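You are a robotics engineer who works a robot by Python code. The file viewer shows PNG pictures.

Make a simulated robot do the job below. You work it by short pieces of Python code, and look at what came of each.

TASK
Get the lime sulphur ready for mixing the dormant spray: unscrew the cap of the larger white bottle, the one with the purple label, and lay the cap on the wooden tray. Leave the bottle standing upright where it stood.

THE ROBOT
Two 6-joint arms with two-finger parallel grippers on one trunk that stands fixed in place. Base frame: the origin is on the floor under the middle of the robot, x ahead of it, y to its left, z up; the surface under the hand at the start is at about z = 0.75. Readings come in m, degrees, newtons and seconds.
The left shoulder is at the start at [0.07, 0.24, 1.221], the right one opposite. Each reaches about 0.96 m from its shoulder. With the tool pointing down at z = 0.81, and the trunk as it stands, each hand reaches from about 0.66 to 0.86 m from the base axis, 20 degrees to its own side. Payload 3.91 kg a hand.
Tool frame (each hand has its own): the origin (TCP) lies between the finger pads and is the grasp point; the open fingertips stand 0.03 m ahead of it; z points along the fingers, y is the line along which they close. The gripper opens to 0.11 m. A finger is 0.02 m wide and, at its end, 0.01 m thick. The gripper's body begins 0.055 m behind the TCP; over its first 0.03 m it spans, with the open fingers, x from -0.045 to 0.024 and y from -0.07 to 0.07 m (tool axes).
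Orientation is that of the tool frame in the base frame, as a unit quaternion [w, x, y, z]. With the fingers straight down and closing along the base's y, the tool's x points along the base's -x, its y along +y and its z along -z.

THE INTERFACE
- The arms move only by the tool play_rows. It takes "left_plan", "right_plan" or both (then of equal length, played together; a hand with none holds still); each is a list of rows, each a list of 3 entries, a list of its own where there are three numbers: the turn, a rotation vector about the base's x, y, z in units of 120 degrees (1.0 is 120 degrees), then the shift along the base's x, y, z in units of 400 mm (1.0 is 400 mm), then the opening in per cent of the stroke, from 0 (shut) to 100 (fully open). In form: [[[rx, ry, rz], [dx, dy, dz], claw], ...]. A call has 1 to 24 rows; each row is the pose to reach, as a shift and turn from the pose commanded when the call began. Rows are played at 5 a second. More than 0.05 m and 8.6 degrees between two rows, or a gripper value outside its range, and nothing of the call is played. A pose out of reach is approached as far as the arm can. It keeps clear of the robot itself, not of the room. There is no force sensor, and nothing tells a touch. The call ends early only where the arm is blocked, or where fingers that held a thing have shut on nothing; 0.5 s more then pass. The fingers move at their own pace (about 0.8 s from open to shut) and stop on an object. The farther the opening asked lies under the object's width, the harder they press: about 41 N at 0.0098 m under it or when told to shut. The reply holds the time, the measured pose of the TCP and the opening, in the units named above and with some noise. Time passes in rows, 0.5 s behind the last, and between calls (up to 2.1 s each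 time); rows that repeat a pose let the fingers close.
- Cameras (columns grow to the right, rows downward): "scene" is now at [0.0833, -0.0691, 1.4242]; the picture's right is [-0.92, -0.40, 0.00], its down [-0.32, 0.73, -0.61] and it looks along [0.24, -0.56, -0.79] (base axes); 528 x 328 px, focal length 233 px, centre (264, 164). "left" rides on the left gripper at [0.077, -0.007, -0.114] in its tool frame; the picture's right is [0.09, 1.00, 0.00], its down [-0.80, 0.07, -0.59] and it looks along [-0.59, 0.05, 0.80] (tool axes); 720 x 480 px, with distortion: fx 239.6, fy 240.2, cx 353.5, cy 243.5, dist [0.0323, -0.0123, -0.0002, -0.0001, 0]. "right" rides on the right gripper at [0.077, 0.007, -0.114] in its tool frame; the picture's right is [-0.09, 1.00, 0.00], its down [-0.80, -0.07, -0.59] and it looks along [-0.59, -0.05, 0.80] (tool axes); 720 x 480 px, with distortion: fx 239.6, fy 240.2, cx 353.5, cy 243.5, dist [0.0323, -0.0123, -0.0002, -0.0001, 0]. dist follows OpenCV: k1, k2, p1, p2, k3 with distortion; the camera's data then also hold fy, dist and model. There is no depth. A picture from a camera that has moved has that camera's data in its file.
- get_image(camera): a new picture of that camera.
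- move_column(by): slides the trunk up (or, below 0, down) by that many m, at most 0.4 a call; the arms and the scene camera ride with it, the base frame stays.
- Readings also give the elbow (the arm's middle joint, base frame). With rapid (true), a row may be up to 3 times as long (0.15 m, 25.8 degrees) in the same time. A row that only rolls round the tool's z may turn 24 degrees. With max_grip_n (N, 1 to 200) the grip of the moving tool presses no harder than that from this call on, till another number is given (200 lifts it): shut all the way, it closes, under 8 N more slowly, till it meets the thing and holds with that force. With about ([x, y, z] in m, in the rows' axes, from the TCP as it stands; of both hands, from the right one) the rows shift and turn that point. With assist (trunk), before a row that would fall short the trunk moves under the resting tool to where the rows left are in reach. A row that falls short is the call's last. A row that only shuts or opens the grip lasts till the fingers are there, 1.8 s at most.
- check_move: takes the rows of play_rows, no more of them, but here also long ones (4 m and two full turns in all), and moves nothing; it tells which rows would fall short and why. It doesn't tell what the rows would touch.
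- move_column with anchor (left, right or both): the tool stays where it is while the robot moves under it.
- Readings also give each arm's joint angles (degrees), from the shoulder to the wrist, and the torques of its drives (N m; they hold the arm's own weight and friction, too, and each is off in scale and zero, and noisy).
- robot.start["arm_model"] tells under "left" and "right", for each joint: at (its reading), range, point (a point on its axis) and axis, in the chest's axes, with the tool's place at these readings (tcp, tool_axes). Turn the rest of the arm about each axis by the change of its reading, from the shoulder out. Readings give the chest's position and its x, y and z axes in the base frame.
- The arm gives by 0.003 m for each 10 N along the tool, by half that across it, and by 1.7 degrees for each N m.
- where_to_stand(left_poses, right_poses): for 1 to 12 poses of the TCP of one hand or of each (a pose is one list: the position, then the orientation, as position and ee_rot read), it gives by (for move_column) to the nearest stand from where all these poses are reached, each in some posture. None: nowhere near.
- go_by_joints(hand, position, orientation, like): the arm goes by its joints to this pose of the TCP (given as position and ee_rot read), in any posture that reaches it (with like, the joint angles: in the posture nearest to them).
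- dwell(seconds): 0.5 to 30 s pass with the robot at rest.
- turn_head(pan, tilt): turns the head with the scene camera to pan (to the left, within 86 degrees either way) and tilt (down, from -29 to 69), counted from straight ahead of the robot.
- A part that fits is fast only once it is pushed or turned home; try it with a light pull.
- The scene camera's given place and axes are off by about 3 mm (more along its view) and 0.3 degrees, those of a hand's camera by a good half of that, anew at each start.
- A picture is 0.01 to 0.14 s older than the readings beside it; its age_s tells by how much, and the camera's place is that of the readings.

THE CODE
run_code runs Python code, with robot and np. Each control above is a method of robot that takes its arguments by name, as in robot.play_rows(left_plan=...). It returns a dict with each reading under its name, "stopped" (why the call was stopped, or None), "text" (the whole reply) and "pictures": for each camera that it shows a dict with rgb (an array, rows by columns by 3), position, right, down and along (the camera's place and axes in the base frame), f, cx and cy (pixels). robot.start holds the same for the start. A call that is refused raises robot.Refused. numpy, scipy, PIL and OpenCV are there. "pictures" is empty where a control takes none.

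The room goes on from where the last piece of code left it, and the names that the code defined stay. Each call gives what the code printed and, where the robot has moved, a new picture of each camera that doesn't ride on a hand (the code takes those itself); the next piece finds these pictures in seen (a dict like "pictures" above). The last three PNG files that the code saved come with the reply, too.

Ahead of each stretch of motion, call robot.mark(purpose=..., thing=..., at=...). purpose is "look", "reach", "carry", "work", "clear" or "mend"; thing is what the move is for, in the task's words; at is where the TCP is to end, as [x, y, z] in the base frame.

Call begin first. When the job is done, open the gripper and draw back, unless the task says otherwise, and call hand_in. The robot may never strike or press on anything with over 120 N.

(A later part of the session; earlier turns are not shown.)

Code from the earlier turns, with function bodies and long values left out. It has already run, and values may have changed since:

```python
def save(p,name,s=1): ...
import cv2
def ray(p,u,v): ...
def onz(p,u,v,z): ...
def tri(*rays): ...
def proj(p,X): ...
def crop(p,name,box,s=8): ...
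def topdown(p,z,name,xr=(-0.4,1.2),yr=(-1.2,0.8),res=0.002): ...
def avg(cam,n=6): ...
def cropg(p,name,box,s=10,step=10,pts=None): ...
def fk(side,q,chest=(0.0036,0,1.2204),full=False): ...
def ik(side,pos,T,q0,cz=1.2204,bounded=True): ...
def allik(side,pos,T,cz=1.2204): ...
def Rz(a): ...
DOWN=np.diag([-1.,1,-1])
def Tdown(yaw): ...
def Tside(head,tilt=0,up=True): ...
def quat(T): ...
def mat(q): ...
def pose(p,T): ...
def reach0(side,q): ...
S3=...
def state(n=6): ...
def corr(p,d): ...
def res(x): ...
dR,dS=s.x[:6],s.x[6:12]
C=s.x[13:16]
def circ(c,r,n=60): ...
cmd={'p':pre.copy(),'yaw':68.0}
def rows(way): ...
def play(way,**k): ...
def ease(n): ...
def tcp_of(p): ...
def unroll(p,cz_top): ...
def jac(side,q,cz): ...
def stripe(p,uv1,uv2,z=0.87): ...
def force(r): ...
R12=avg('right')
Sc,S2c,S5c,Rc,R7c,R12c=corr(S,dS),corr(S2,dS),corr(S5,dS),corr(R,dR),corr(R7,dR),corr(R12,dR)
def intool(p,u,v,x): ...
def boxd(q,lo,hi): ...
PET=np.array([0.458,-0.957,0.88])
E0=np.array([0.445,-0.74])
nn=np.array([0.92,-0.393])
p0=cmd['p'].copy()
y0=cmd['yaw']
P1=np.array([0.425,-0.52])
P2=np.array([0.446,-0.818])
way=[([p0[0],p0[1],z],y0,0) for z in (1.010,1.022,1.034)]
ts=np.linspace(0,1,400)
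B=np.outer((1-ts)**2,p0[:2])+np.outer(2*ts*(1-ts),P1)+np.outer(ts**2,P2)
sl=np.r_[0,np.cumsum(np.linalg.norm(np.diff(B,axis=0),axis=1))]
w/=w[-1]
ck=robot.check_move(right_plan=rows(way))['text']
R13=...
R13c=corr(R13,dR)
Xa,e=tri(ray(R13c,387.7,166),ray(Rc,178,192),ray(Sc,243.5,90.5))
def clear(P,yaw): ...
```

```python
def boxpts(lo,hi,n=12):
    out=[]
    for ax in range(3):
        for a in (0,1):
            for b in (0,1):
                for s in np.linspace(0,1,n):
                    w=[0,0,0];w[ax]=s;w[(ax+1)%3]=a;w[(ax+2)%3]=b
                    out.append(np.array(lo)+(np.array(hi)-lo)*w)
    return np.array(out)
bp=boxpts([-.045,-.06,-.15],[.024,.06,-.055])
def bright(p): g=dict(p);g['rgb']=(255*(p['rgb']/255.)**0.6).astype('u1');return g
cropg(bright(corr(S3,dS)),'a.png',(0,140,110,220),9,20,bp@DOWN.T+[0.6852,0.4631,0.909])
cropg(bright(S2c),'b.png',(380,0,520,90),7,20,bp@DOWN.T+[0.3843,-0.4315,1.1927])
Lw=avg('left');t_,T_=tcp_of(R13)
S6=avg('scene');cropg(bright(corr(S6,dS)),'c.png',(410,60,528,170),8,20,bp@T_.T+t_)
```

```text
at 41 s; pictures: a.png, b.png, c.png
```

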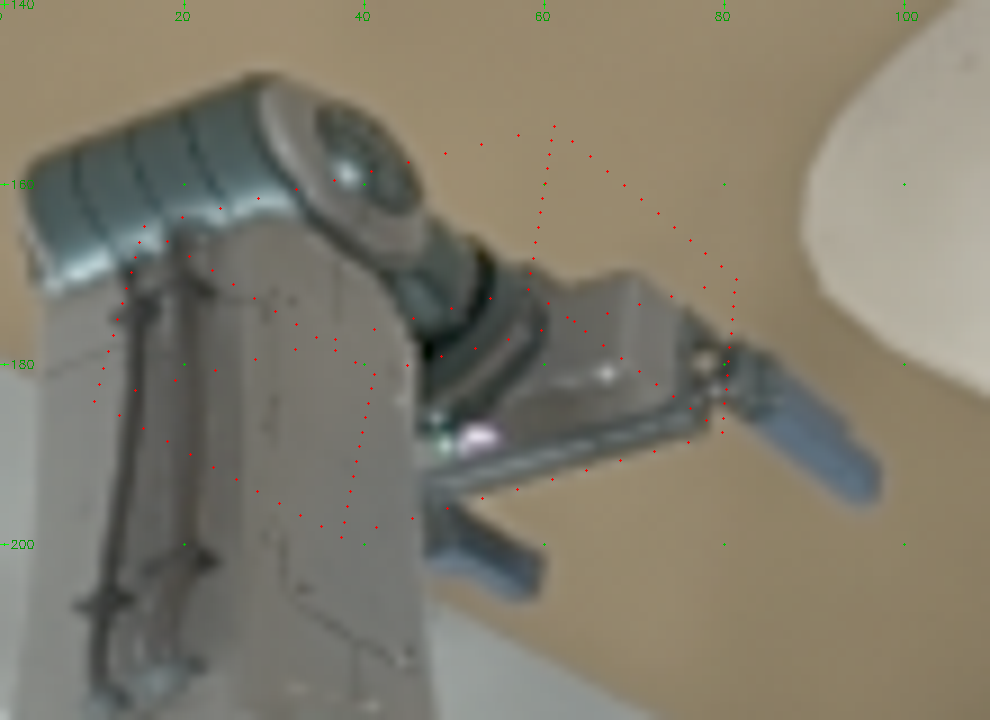

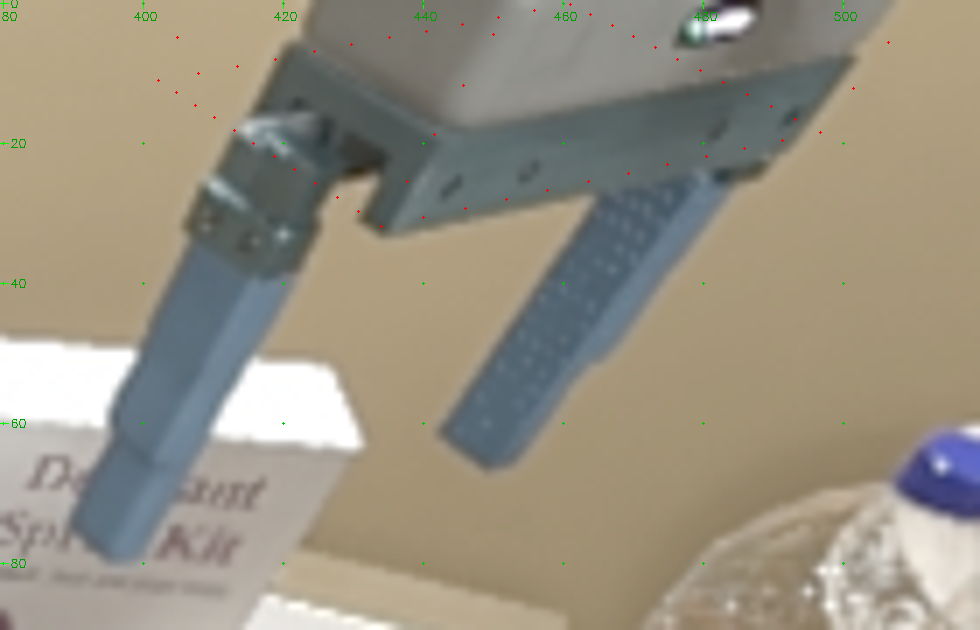

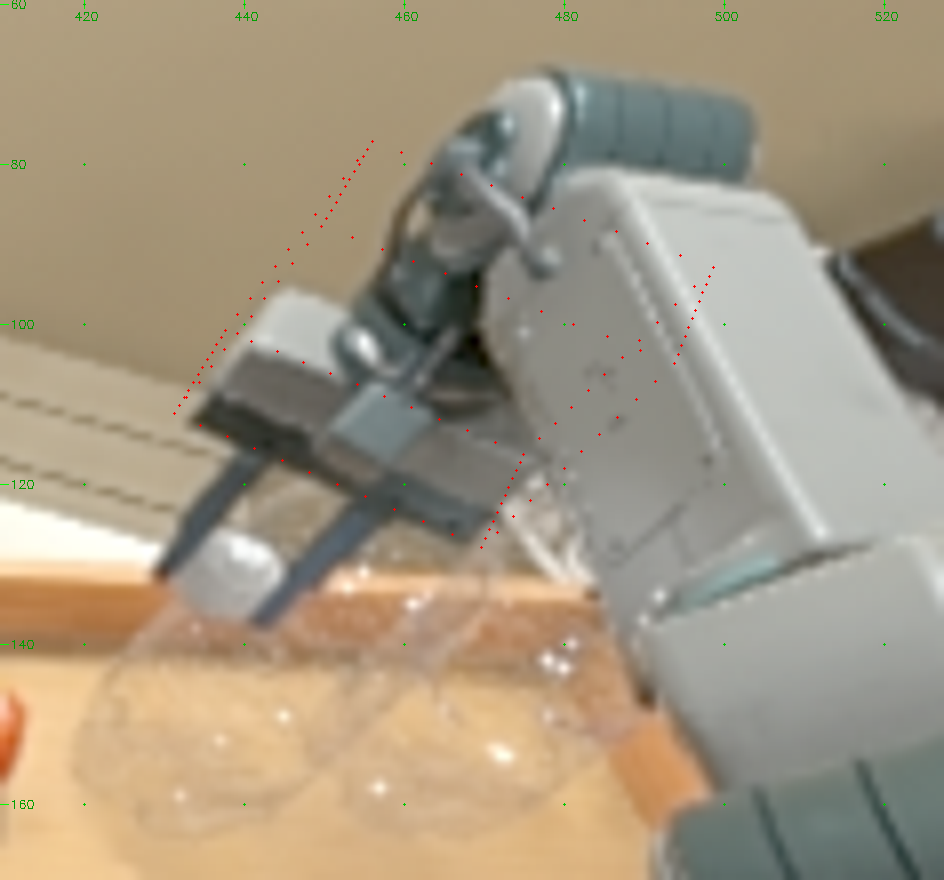

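```python
robot.mark(purpose="carry",thing="cap, to the wooden tray",at=[0.424,-0.848,0.79])
p0=cmd['p'].copy();y0=cmd['yaw'];Pt=np.array([0.424,-0.848,1.0])
way=[(p0+(Pt-p0)*s,y0-10*s,0) for s in (0.27,0.73,1.0)]
ck=robot.check_move(right_plan=rows(way))['text'];print(ck)
if 'every row' in ck:
    r=play(way)
    r=robot.move_column(by=-0.17,anchor='left');print(r['text'])
    cmd['p'][2]-=0.17
    R14=avg('right');save(R14,'right.png',2);print(tcp_of(R14)[0])
    topdown(corr(R14,dR),0.76,'c.png',xr=(0.25,0.7),yr=(-1.1,-0.6),res=0.0005)
    S7=avg('scene');save(S7,'scene2.png',3)
```

```text
every row is in reach
stopped None t 42.2
  right_position [0.4255, -0.8475, 0.9993]
  right_ee_rot [0.0, 0.572, 0.82, -0.002]
  right_opening 0.0324
  right_joint angles [22.9, 59.5, 0.0, 38.9, -127.0, 83.0, -152.6]
  right_joint torques [9.67, 23.31, -1.28, 5.41, -0.13, 0.04, 0.08]
  right_elbow [0.1679, -0.5919, 1.2449]
  right joints allow a turn about the tool's z of [320.0, -20.0]
  chest position [0.0047, -0.0013, 1.4307]
t: 45.3
left_position: [0.685, 0.4639, 0.9106]
left_ee_rot: [-0.001, 0.0, 1.0, 0.001]
left_opening: 0.11
left_joint angles: [43.0, 22.8, 0.0, 65.3, 17.5, -109.7, -9.9]
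left_joint torques: [24.5, 7.61, -0.93, 7.93, -0.12, -0.27, 0.02]
left_elbow: [0.3412, 0.3979, 0.9991]
right_position: [0.4238, -0.8469, 0.8304]
right_ee_rot: [0.001, 0.573, 0.82, -0.002]
right_opening: 0.0324
right_joint angles: [23.1, 59.4, 0.0, 38.7, -127.2, 82.9, -152.7]
right_joint torques: [10.68, 23.71, -1.06, 5.58, -0.15, 0.1, 0.0]
right_elbow: [0.1684, -0.5934, 1.0807]
trunk travel left (down, up): [-0.756, 0.184]
chest position: [0.004, -0.0014, 1.2613]
chest axes: [[1.0, 0.0, -0.003], [0.0, 1.0, 0.0011], [0.003, -0.0011, 1.0]]
head pan, tilt: [-20.1, 55.1]
[ 0.4237 -0.8462  0.8311]
at 45 s; pictures: scene, right.png, c.png, scene2.png
```

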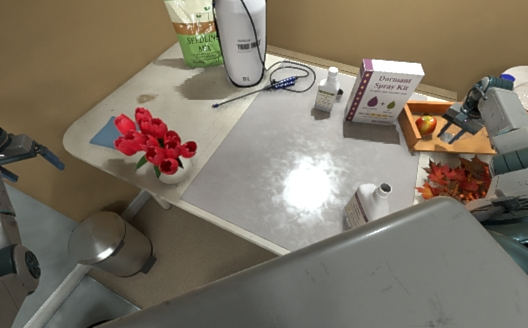

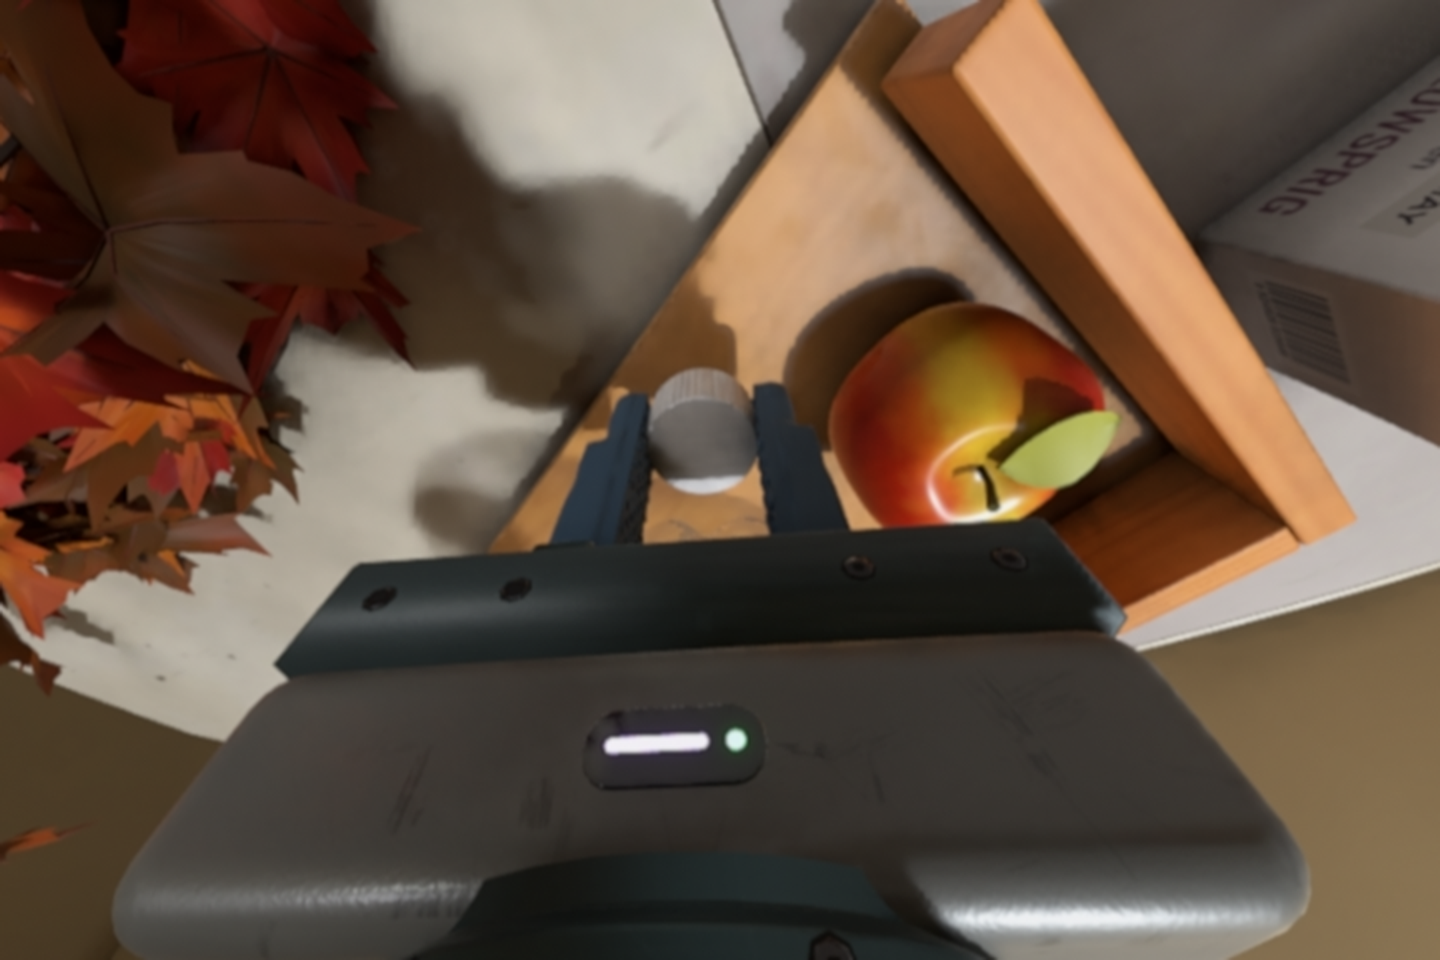

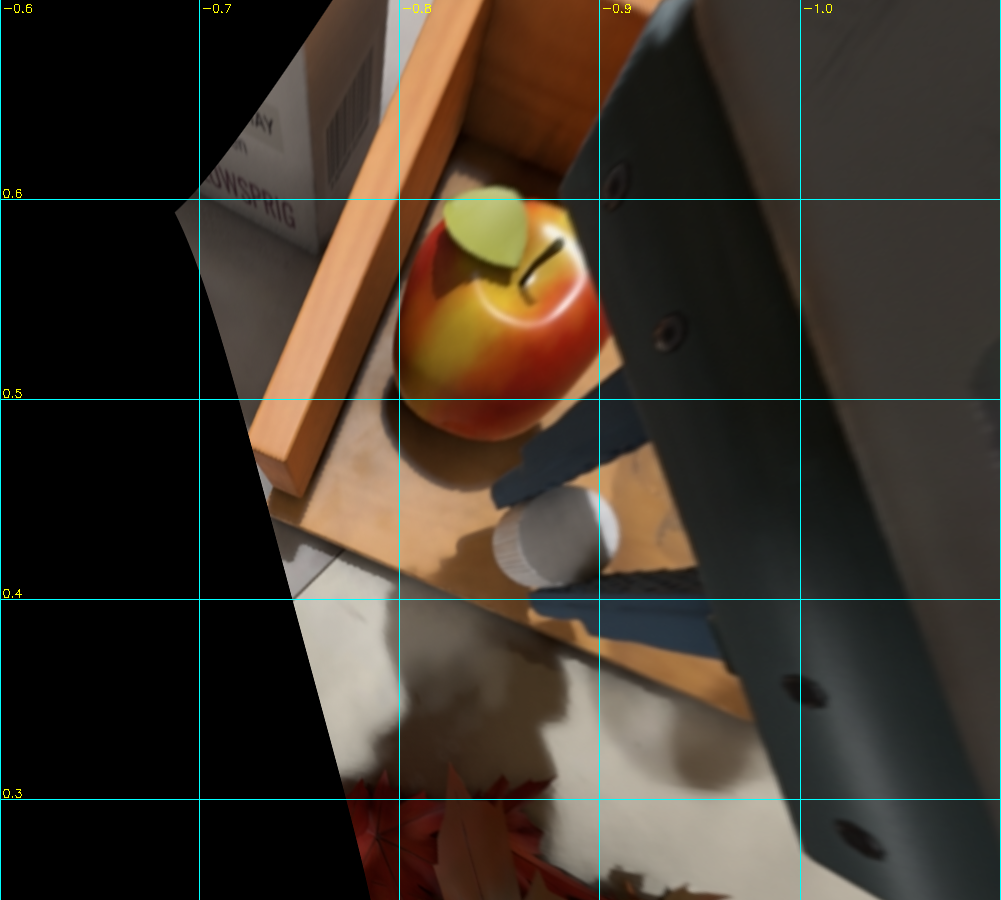

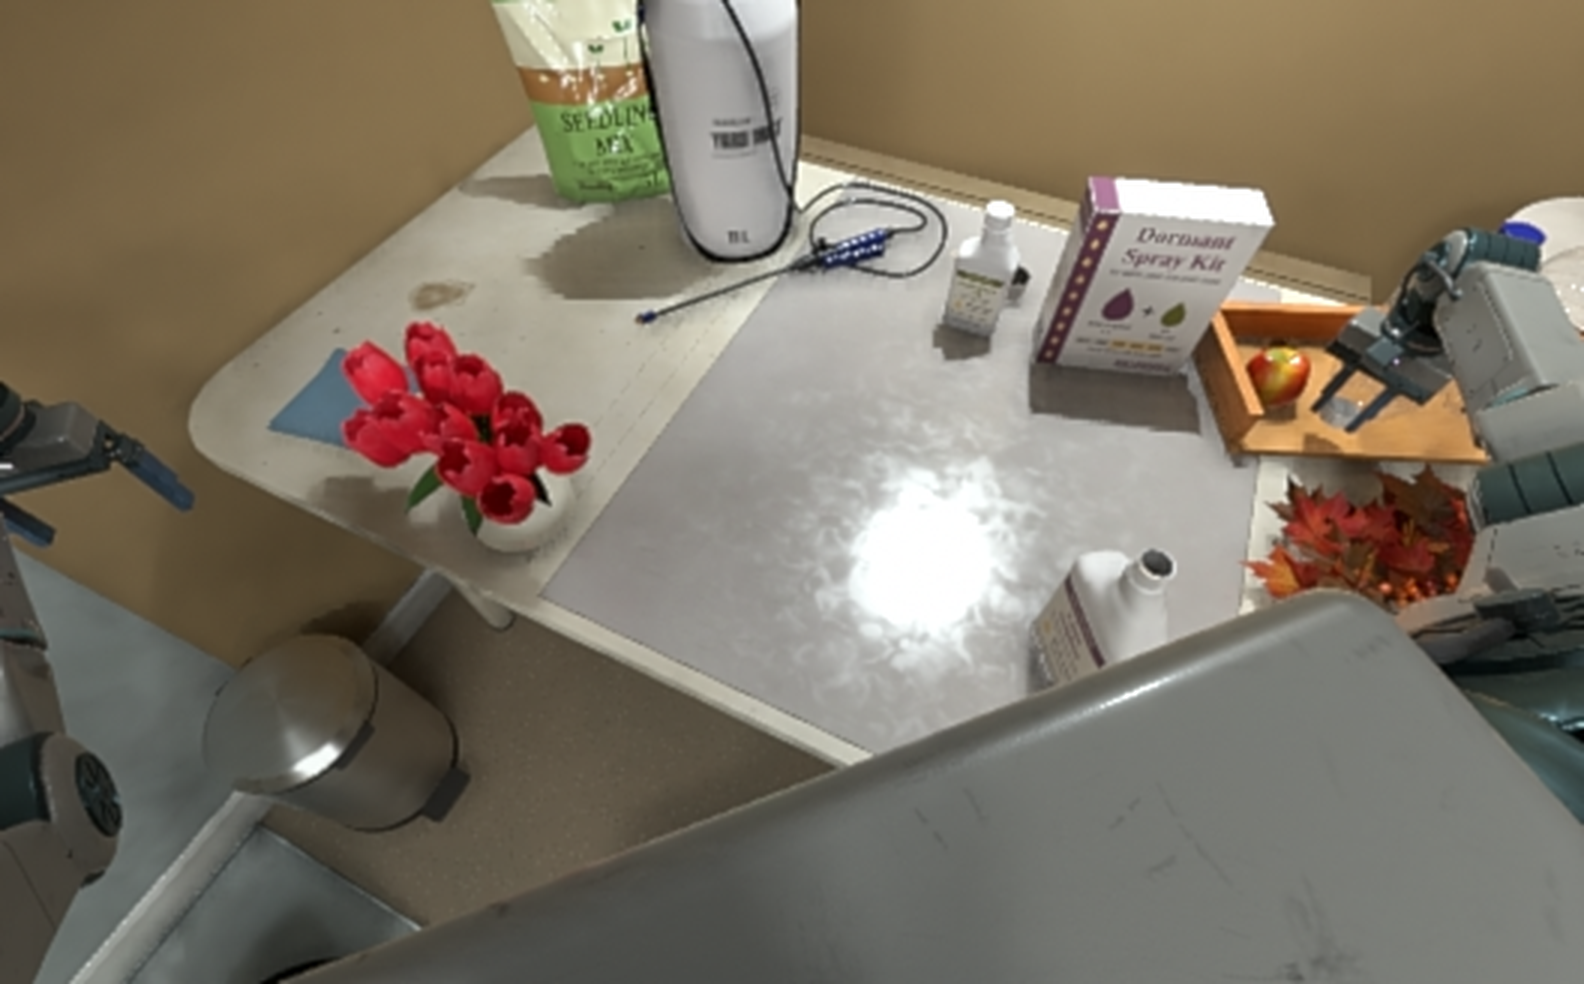

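```python
R14c=corr(R14,dR)
def patch(p,z,xr,yr):
    X,Y=np.meshgrid(np.arange(*xr,0.0005),np.arange(*yr,0.0005))
    uv=proj(p,np.stack([X.ravel(),Y.ravel(),np.full(X.size,z)],1))
    m=cv2.remap(p['rgb'][...,0].astype('f4'),uv[:,0].reshape(X.shape).astype('f4'),uv[:,1].reshape(X.shape).astype('f4'),cv2.INTER_LINEAR)
    m-=m.mean();return m/np.linalg.norm(m)
zs=np.arange(0.745,0.78,0.0005)
for nm,xr,yr in (('apple shadow',(0.44,0.475),(-0.835,-0.79)),):
    for n2,p in (('R',Rc),('R7',R7c),('R12',R12c),('R13',R13c),('S2',S2c),('S',Sc)):
        c=[(patch(R14c,z,xr,yr)*patch(p,z,xr,yr)).sum() for z in zs];print(nm,n2,zs[np.argmax(c)].round(4),max(c))
print('wall foot',tri(ray(R14c,884/2,88/2),ray(R13c,376,83),ray(Rc,209,162.5)))
print('corner',tri(ray(R14c,840/2,62/2),ray(R13c,368,76),ray(Rc,208.5,154)))
```

```text
apple shadow R 0.7695 0.98017657
apple shadow R7 0.7655 0.9881722
apple shadow R12 0.767 0.9884164
apple shadow R13 0.7625 0.99257386
apple shadow S2 0.757 0.9499067
apple shadow S 0.759 0.9521772
wall foot (array([ 0.4502, -0.752 ,  0.7746]), [np.float64(0.0010286084320628172), np.float64(0.00198718799547492), np.float64(0.002940892992571964)])
corner (array([ 0.4371, -0.7499,  0.7665]), [np.float64(0.00011664538645658633), np.float64(0.0005968621533820802), np.float64(0.0005753629491965525)])
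at 45 s; pictures: none, as the robot has not moved
```

```python
robot.mark(purpose="carry",thing="cap, onto the wooden tray",at=[0.427,-0.849,0.7945])
p0=cmd['p'].copy();y0=cmd['yaw'];Pt=np.array([0.427,-0.849,0.794])
way=[(p0+(Pt-p0)*s,y0,0) for s in (0.25,0.6,0.85,0.96,1.0)]
ck=robot.check_move(right_plan=rows(way))['text'];print(ck)
if 'every row' in ck:
    r=play(way)
    R15=avg('right');save(R15,'right.png',2);print(tcp_of(R15)[0])
    R15c=corr(R15,dR)
    for n2,p in (('R',Rc),('R7',R7c),('R12',R12c),('R13',R13c),('R14',R14c)):
        c=[(patch(R15c,z,(0.455,0.485),(-0.815,-0.785))*patch(p,z,(0.455,0.485),(-0.815,-0.785))).sum() for z in zs];print(n2,zs[np.argmax(c)].round(4),max(c))
    cropg(R15,'b.png',(290,140,430,260),7,10)
```

```text
every row is in reach
stopped None t 46.7
  right_position [0.4267, -0.8492, 0.7962]
  right_ee_rot [0.001, 0.573, 0.82, -0.002]
  right_opening 0.0324
  right_joint angles [28.2, 56.1, 0.0, 29.9, -131.9, 78.8, -157.2]
  right_joint torques [10.9, 20.09, -0.82, 5.22, 0.16, 0.02, -0.03]
  right_elbow [0.1943, -0.5779, 1.0684]
  right joints allow a turn about the tool's z of [330.0, -10.0]
  chest position [0.0032, -0.0005, 1.2633]
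[ 0.4258 -0.8468  0.7971]
R 0.7755 0.93508315
R7 0.7655 0.9569584
R12 0.7675 0.9480024
R13 0.7595 0.9892639
R14 0.7585 0.9983473
at 47 s; pictures: scene, right.png, b.png
```

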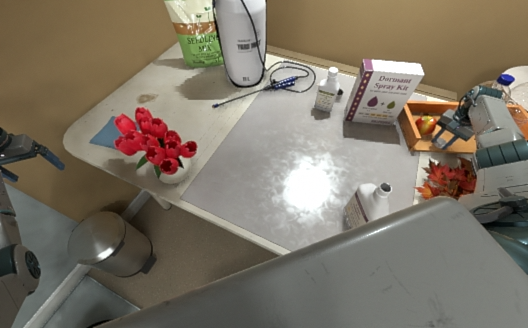

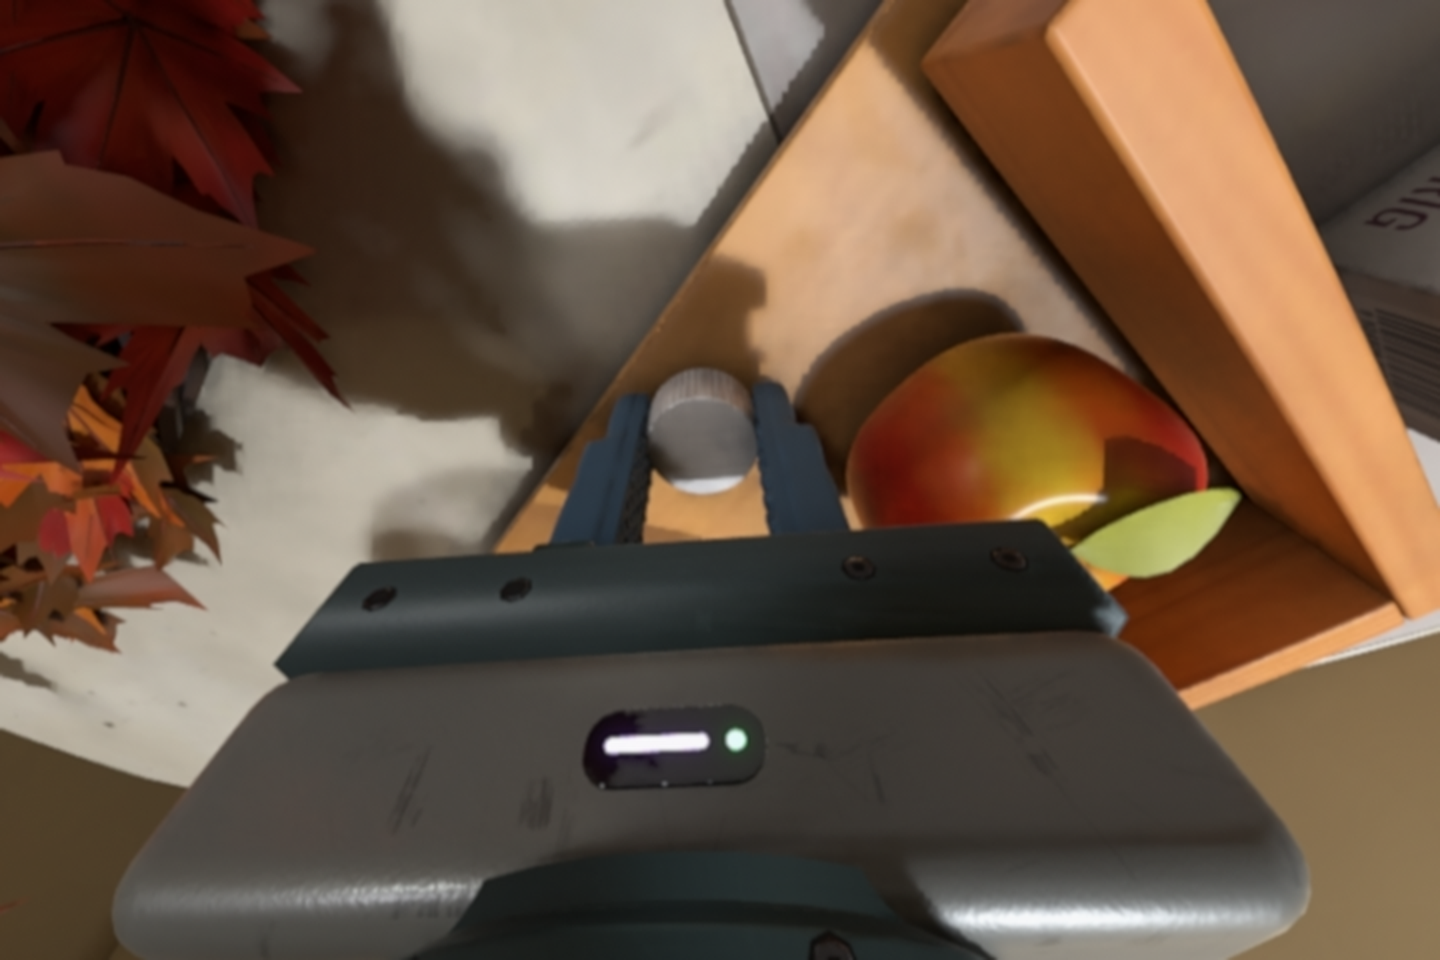

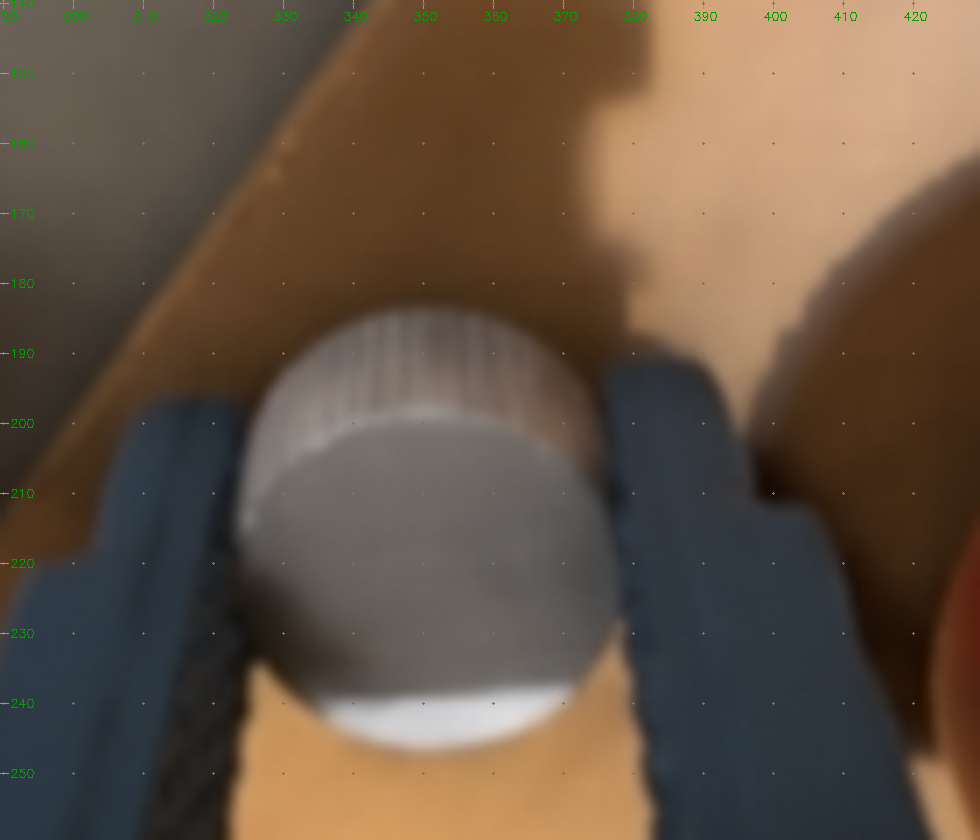

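```python
p0=cmd['p'].copy();y0=cmd['yaw']
Pe=np.array([0.41,-0.775,0.97])
robot.mark(purpose="clear",thing="cap on the wooden tray",at=Pe.tolist())
way=[(p0,y0,39),(p0+[0,0,0.008],y0,39),(p0+[0,0,0.028],y0,39),(p0+[-0.003,0.006,0.06],y0,39),(p0+[-0.008,0.022,0.097],y0,45),(p0+[-0.013,0.044,0.132],y0,65),(p0+[-0.016,0.064,0.161],y0,88),(Pe,y0,100)]
ck=robot.check_move(right_plan=rows(way))['text'];print(ck)
if 'every row' in ck:
    r=play(way)
    R16=avg('right');save(R16,'right.png',2)
    S8=avg('scene');save(S8,'scene2.png',3)
    S8c=corr(S8,dS)
    cropg(S8c,'a.png',(330,60,528,240),5,20,np.r_[circ(C-[0,0,0.002],0.014,20),circ([0.4577,-0.9565,1.009],0.017,20),[Xa]])
```

```text
right hand would fall short: row 8 (row 8: the arm can't take that pose from this posture; short by 0.011 m and 0.0 degrees; the last pose is in reach with the trunk moved by 0.05 m; with assist the robot looks for a place from which the rows are in reach)
at 47 s; pictures: scene
```

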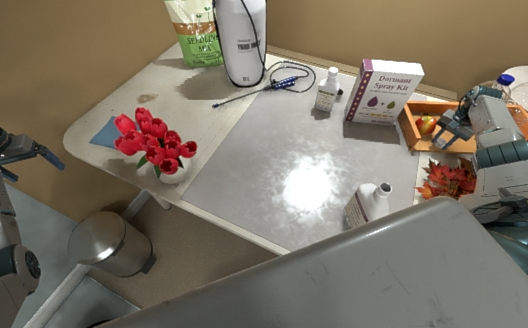

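```python
Pe=np.array([0.43,-0.78,0.945])
robot.mark(purpose="clear",thing="cap on the wooden tray",at=Pe.tolist())
way=[(p0,y0,39),(p0+[0,0,0.008],y0,39),(p0+[0,0,0.028],y0,39),(p0+[0,0.004,0.058],y0,39),(p0+[0,0.018,0.092],y0,45),(p0+[0.001,0.040,0.122],y0,65),(p0+[0.002,0.060,0.142],y0,88),(Pe,y0,100)]
ck=robot.check_move(right_plan=rows(way))['text'];print(ck)
if 'every row' in ck:
    r=play(way)
    R16=avg('right');save(R16,'right.png',2)
    S8=avg('scene');save(S8,'scene2.png',3)
    S8c=corr(S8,dS)
    cropg(S8c,'a.png',(330,60,528,240),5,20,np.r_[circ(C-[0,0,0.002],0.014,20),circ([0.4577,-0.9565,1.009],0.017,20),[Xa]])
```

```text
every row is in reach
stopped None t 49.4
  right_position [0.4315, -0.7795, 0.9436]
  right_ee_rot [0.0, 0.573, 0.819, 0.001]
  right_opening 0.11
  right_joint angles [3.3, 74.9, 0.0, 69.0, -105.2, 87.5, -130.2]
  right_joint torques [7.58, 26.0, -0.82, 3.1, 0.08, 0.11, 0.0]
  right_elbow [0.0952, -0.6371, 1.1547]
  right joints allow a turn about the tool's z of [300.0, -40.0]
  chest position [0.0032, -0.0013, 1.2607]
at 49 s; pictures: scene, right.png, scene2.png, a.png
```

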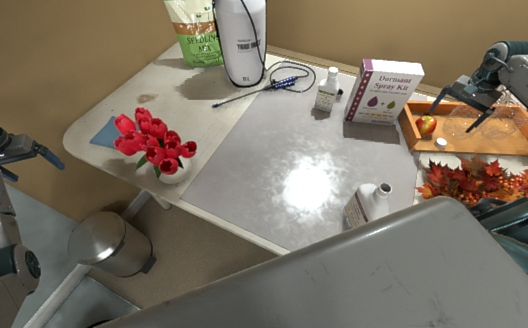

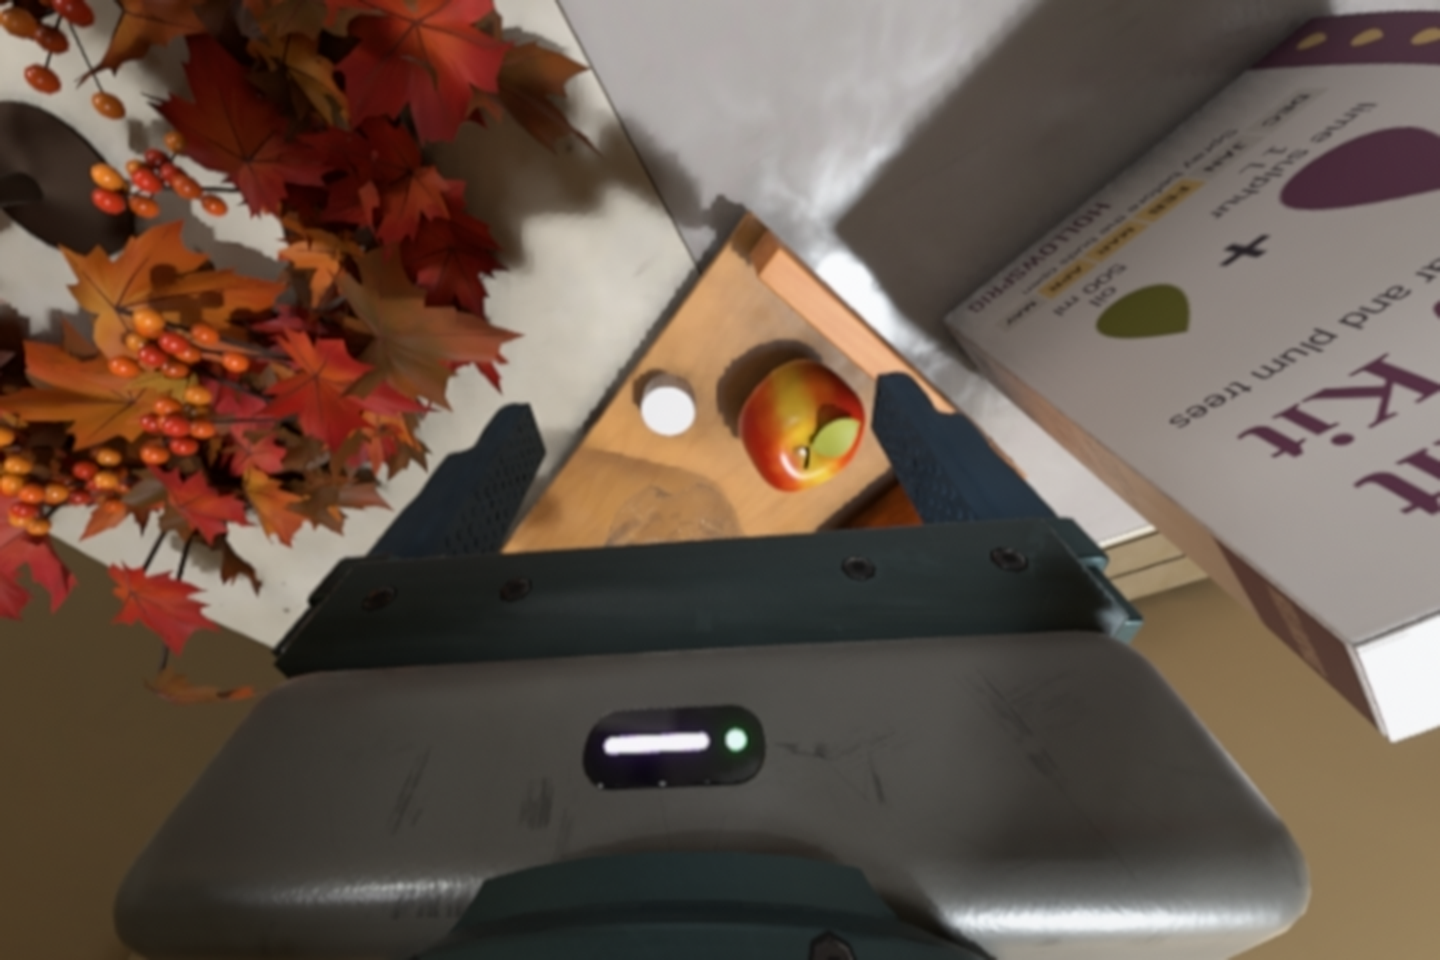

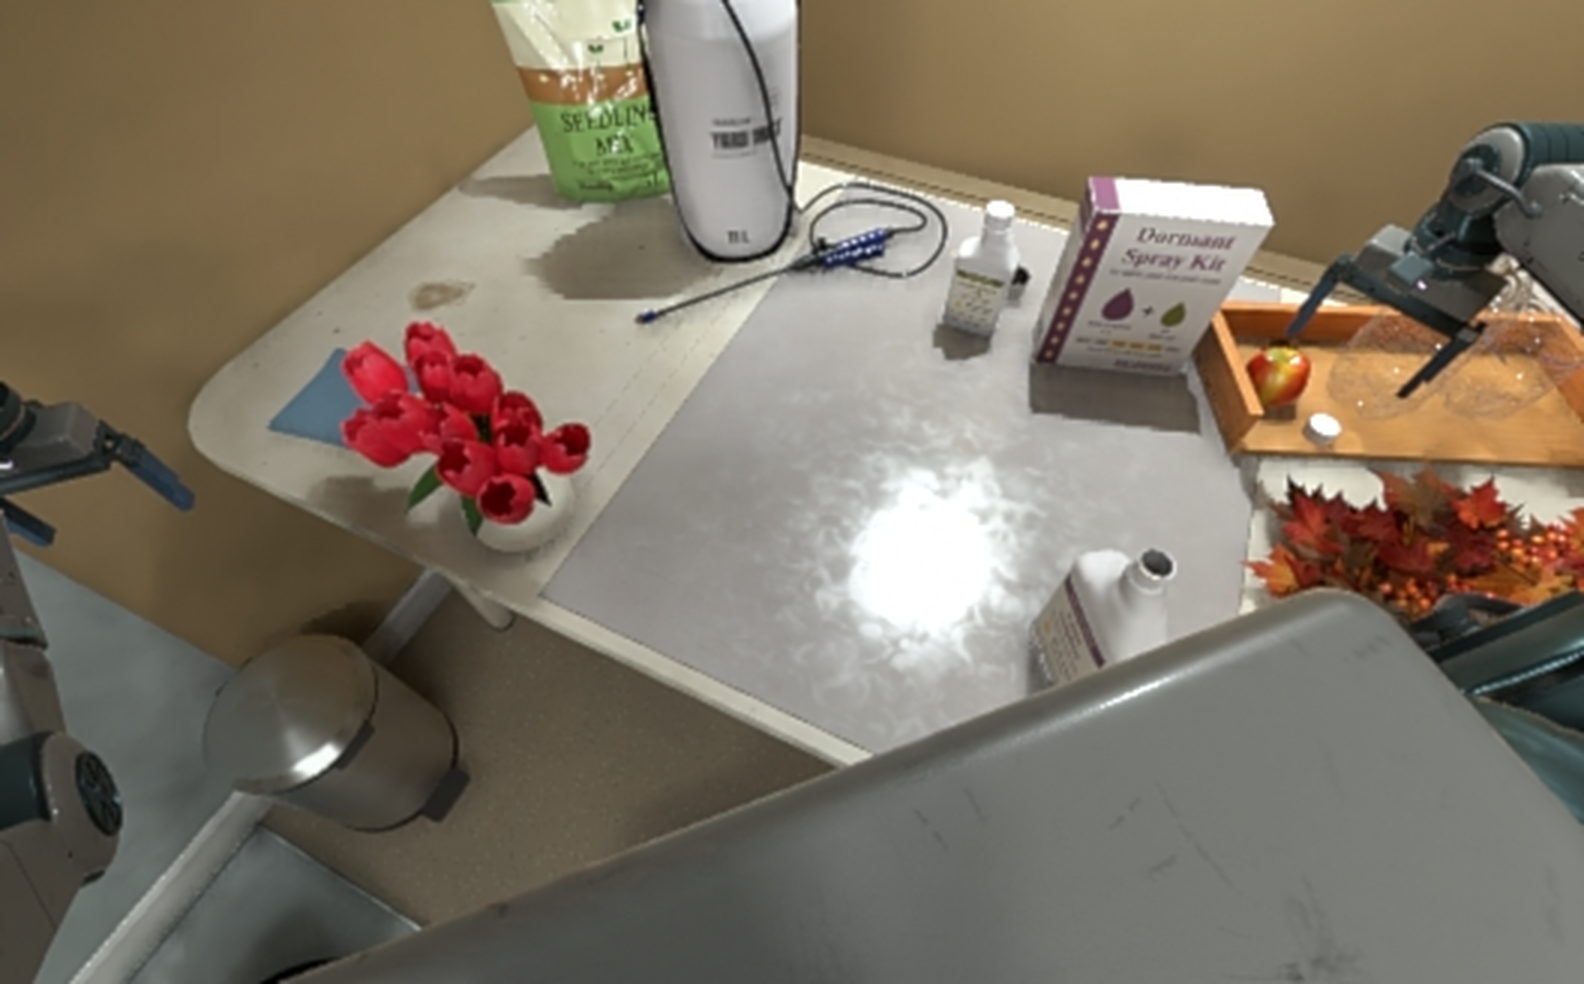

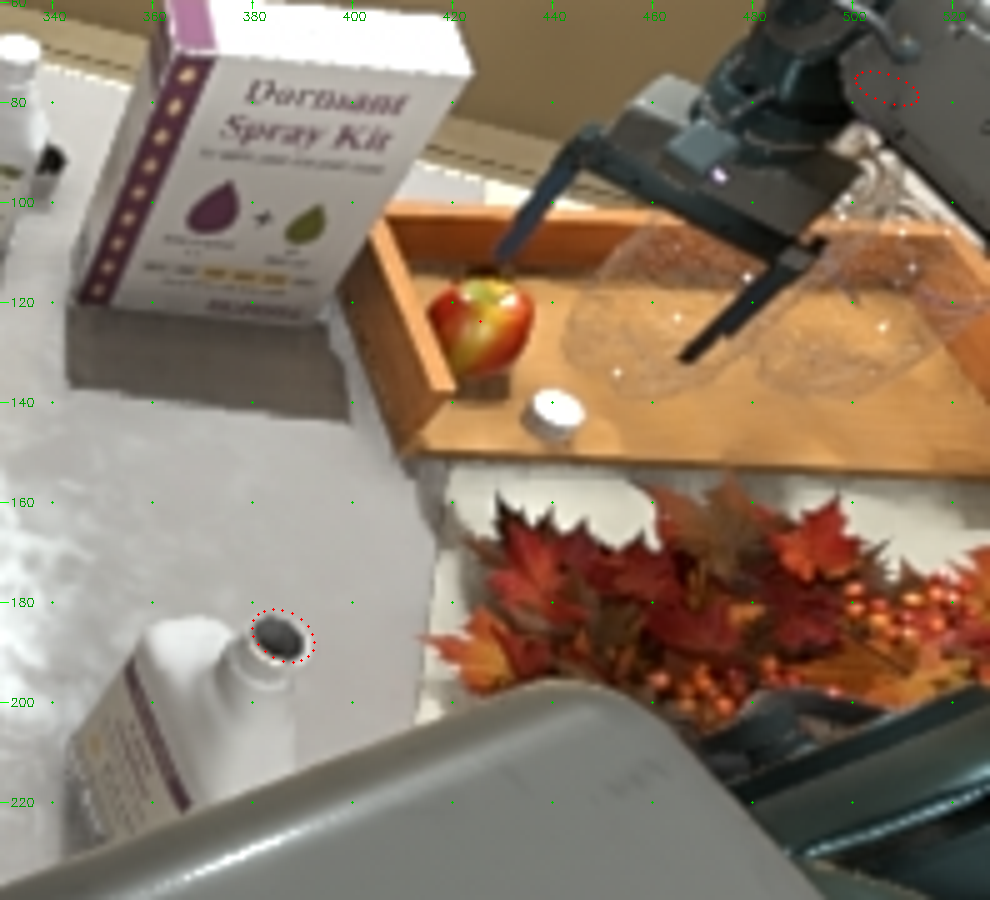

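Request:
hand_in()

```text
Handed in.
```

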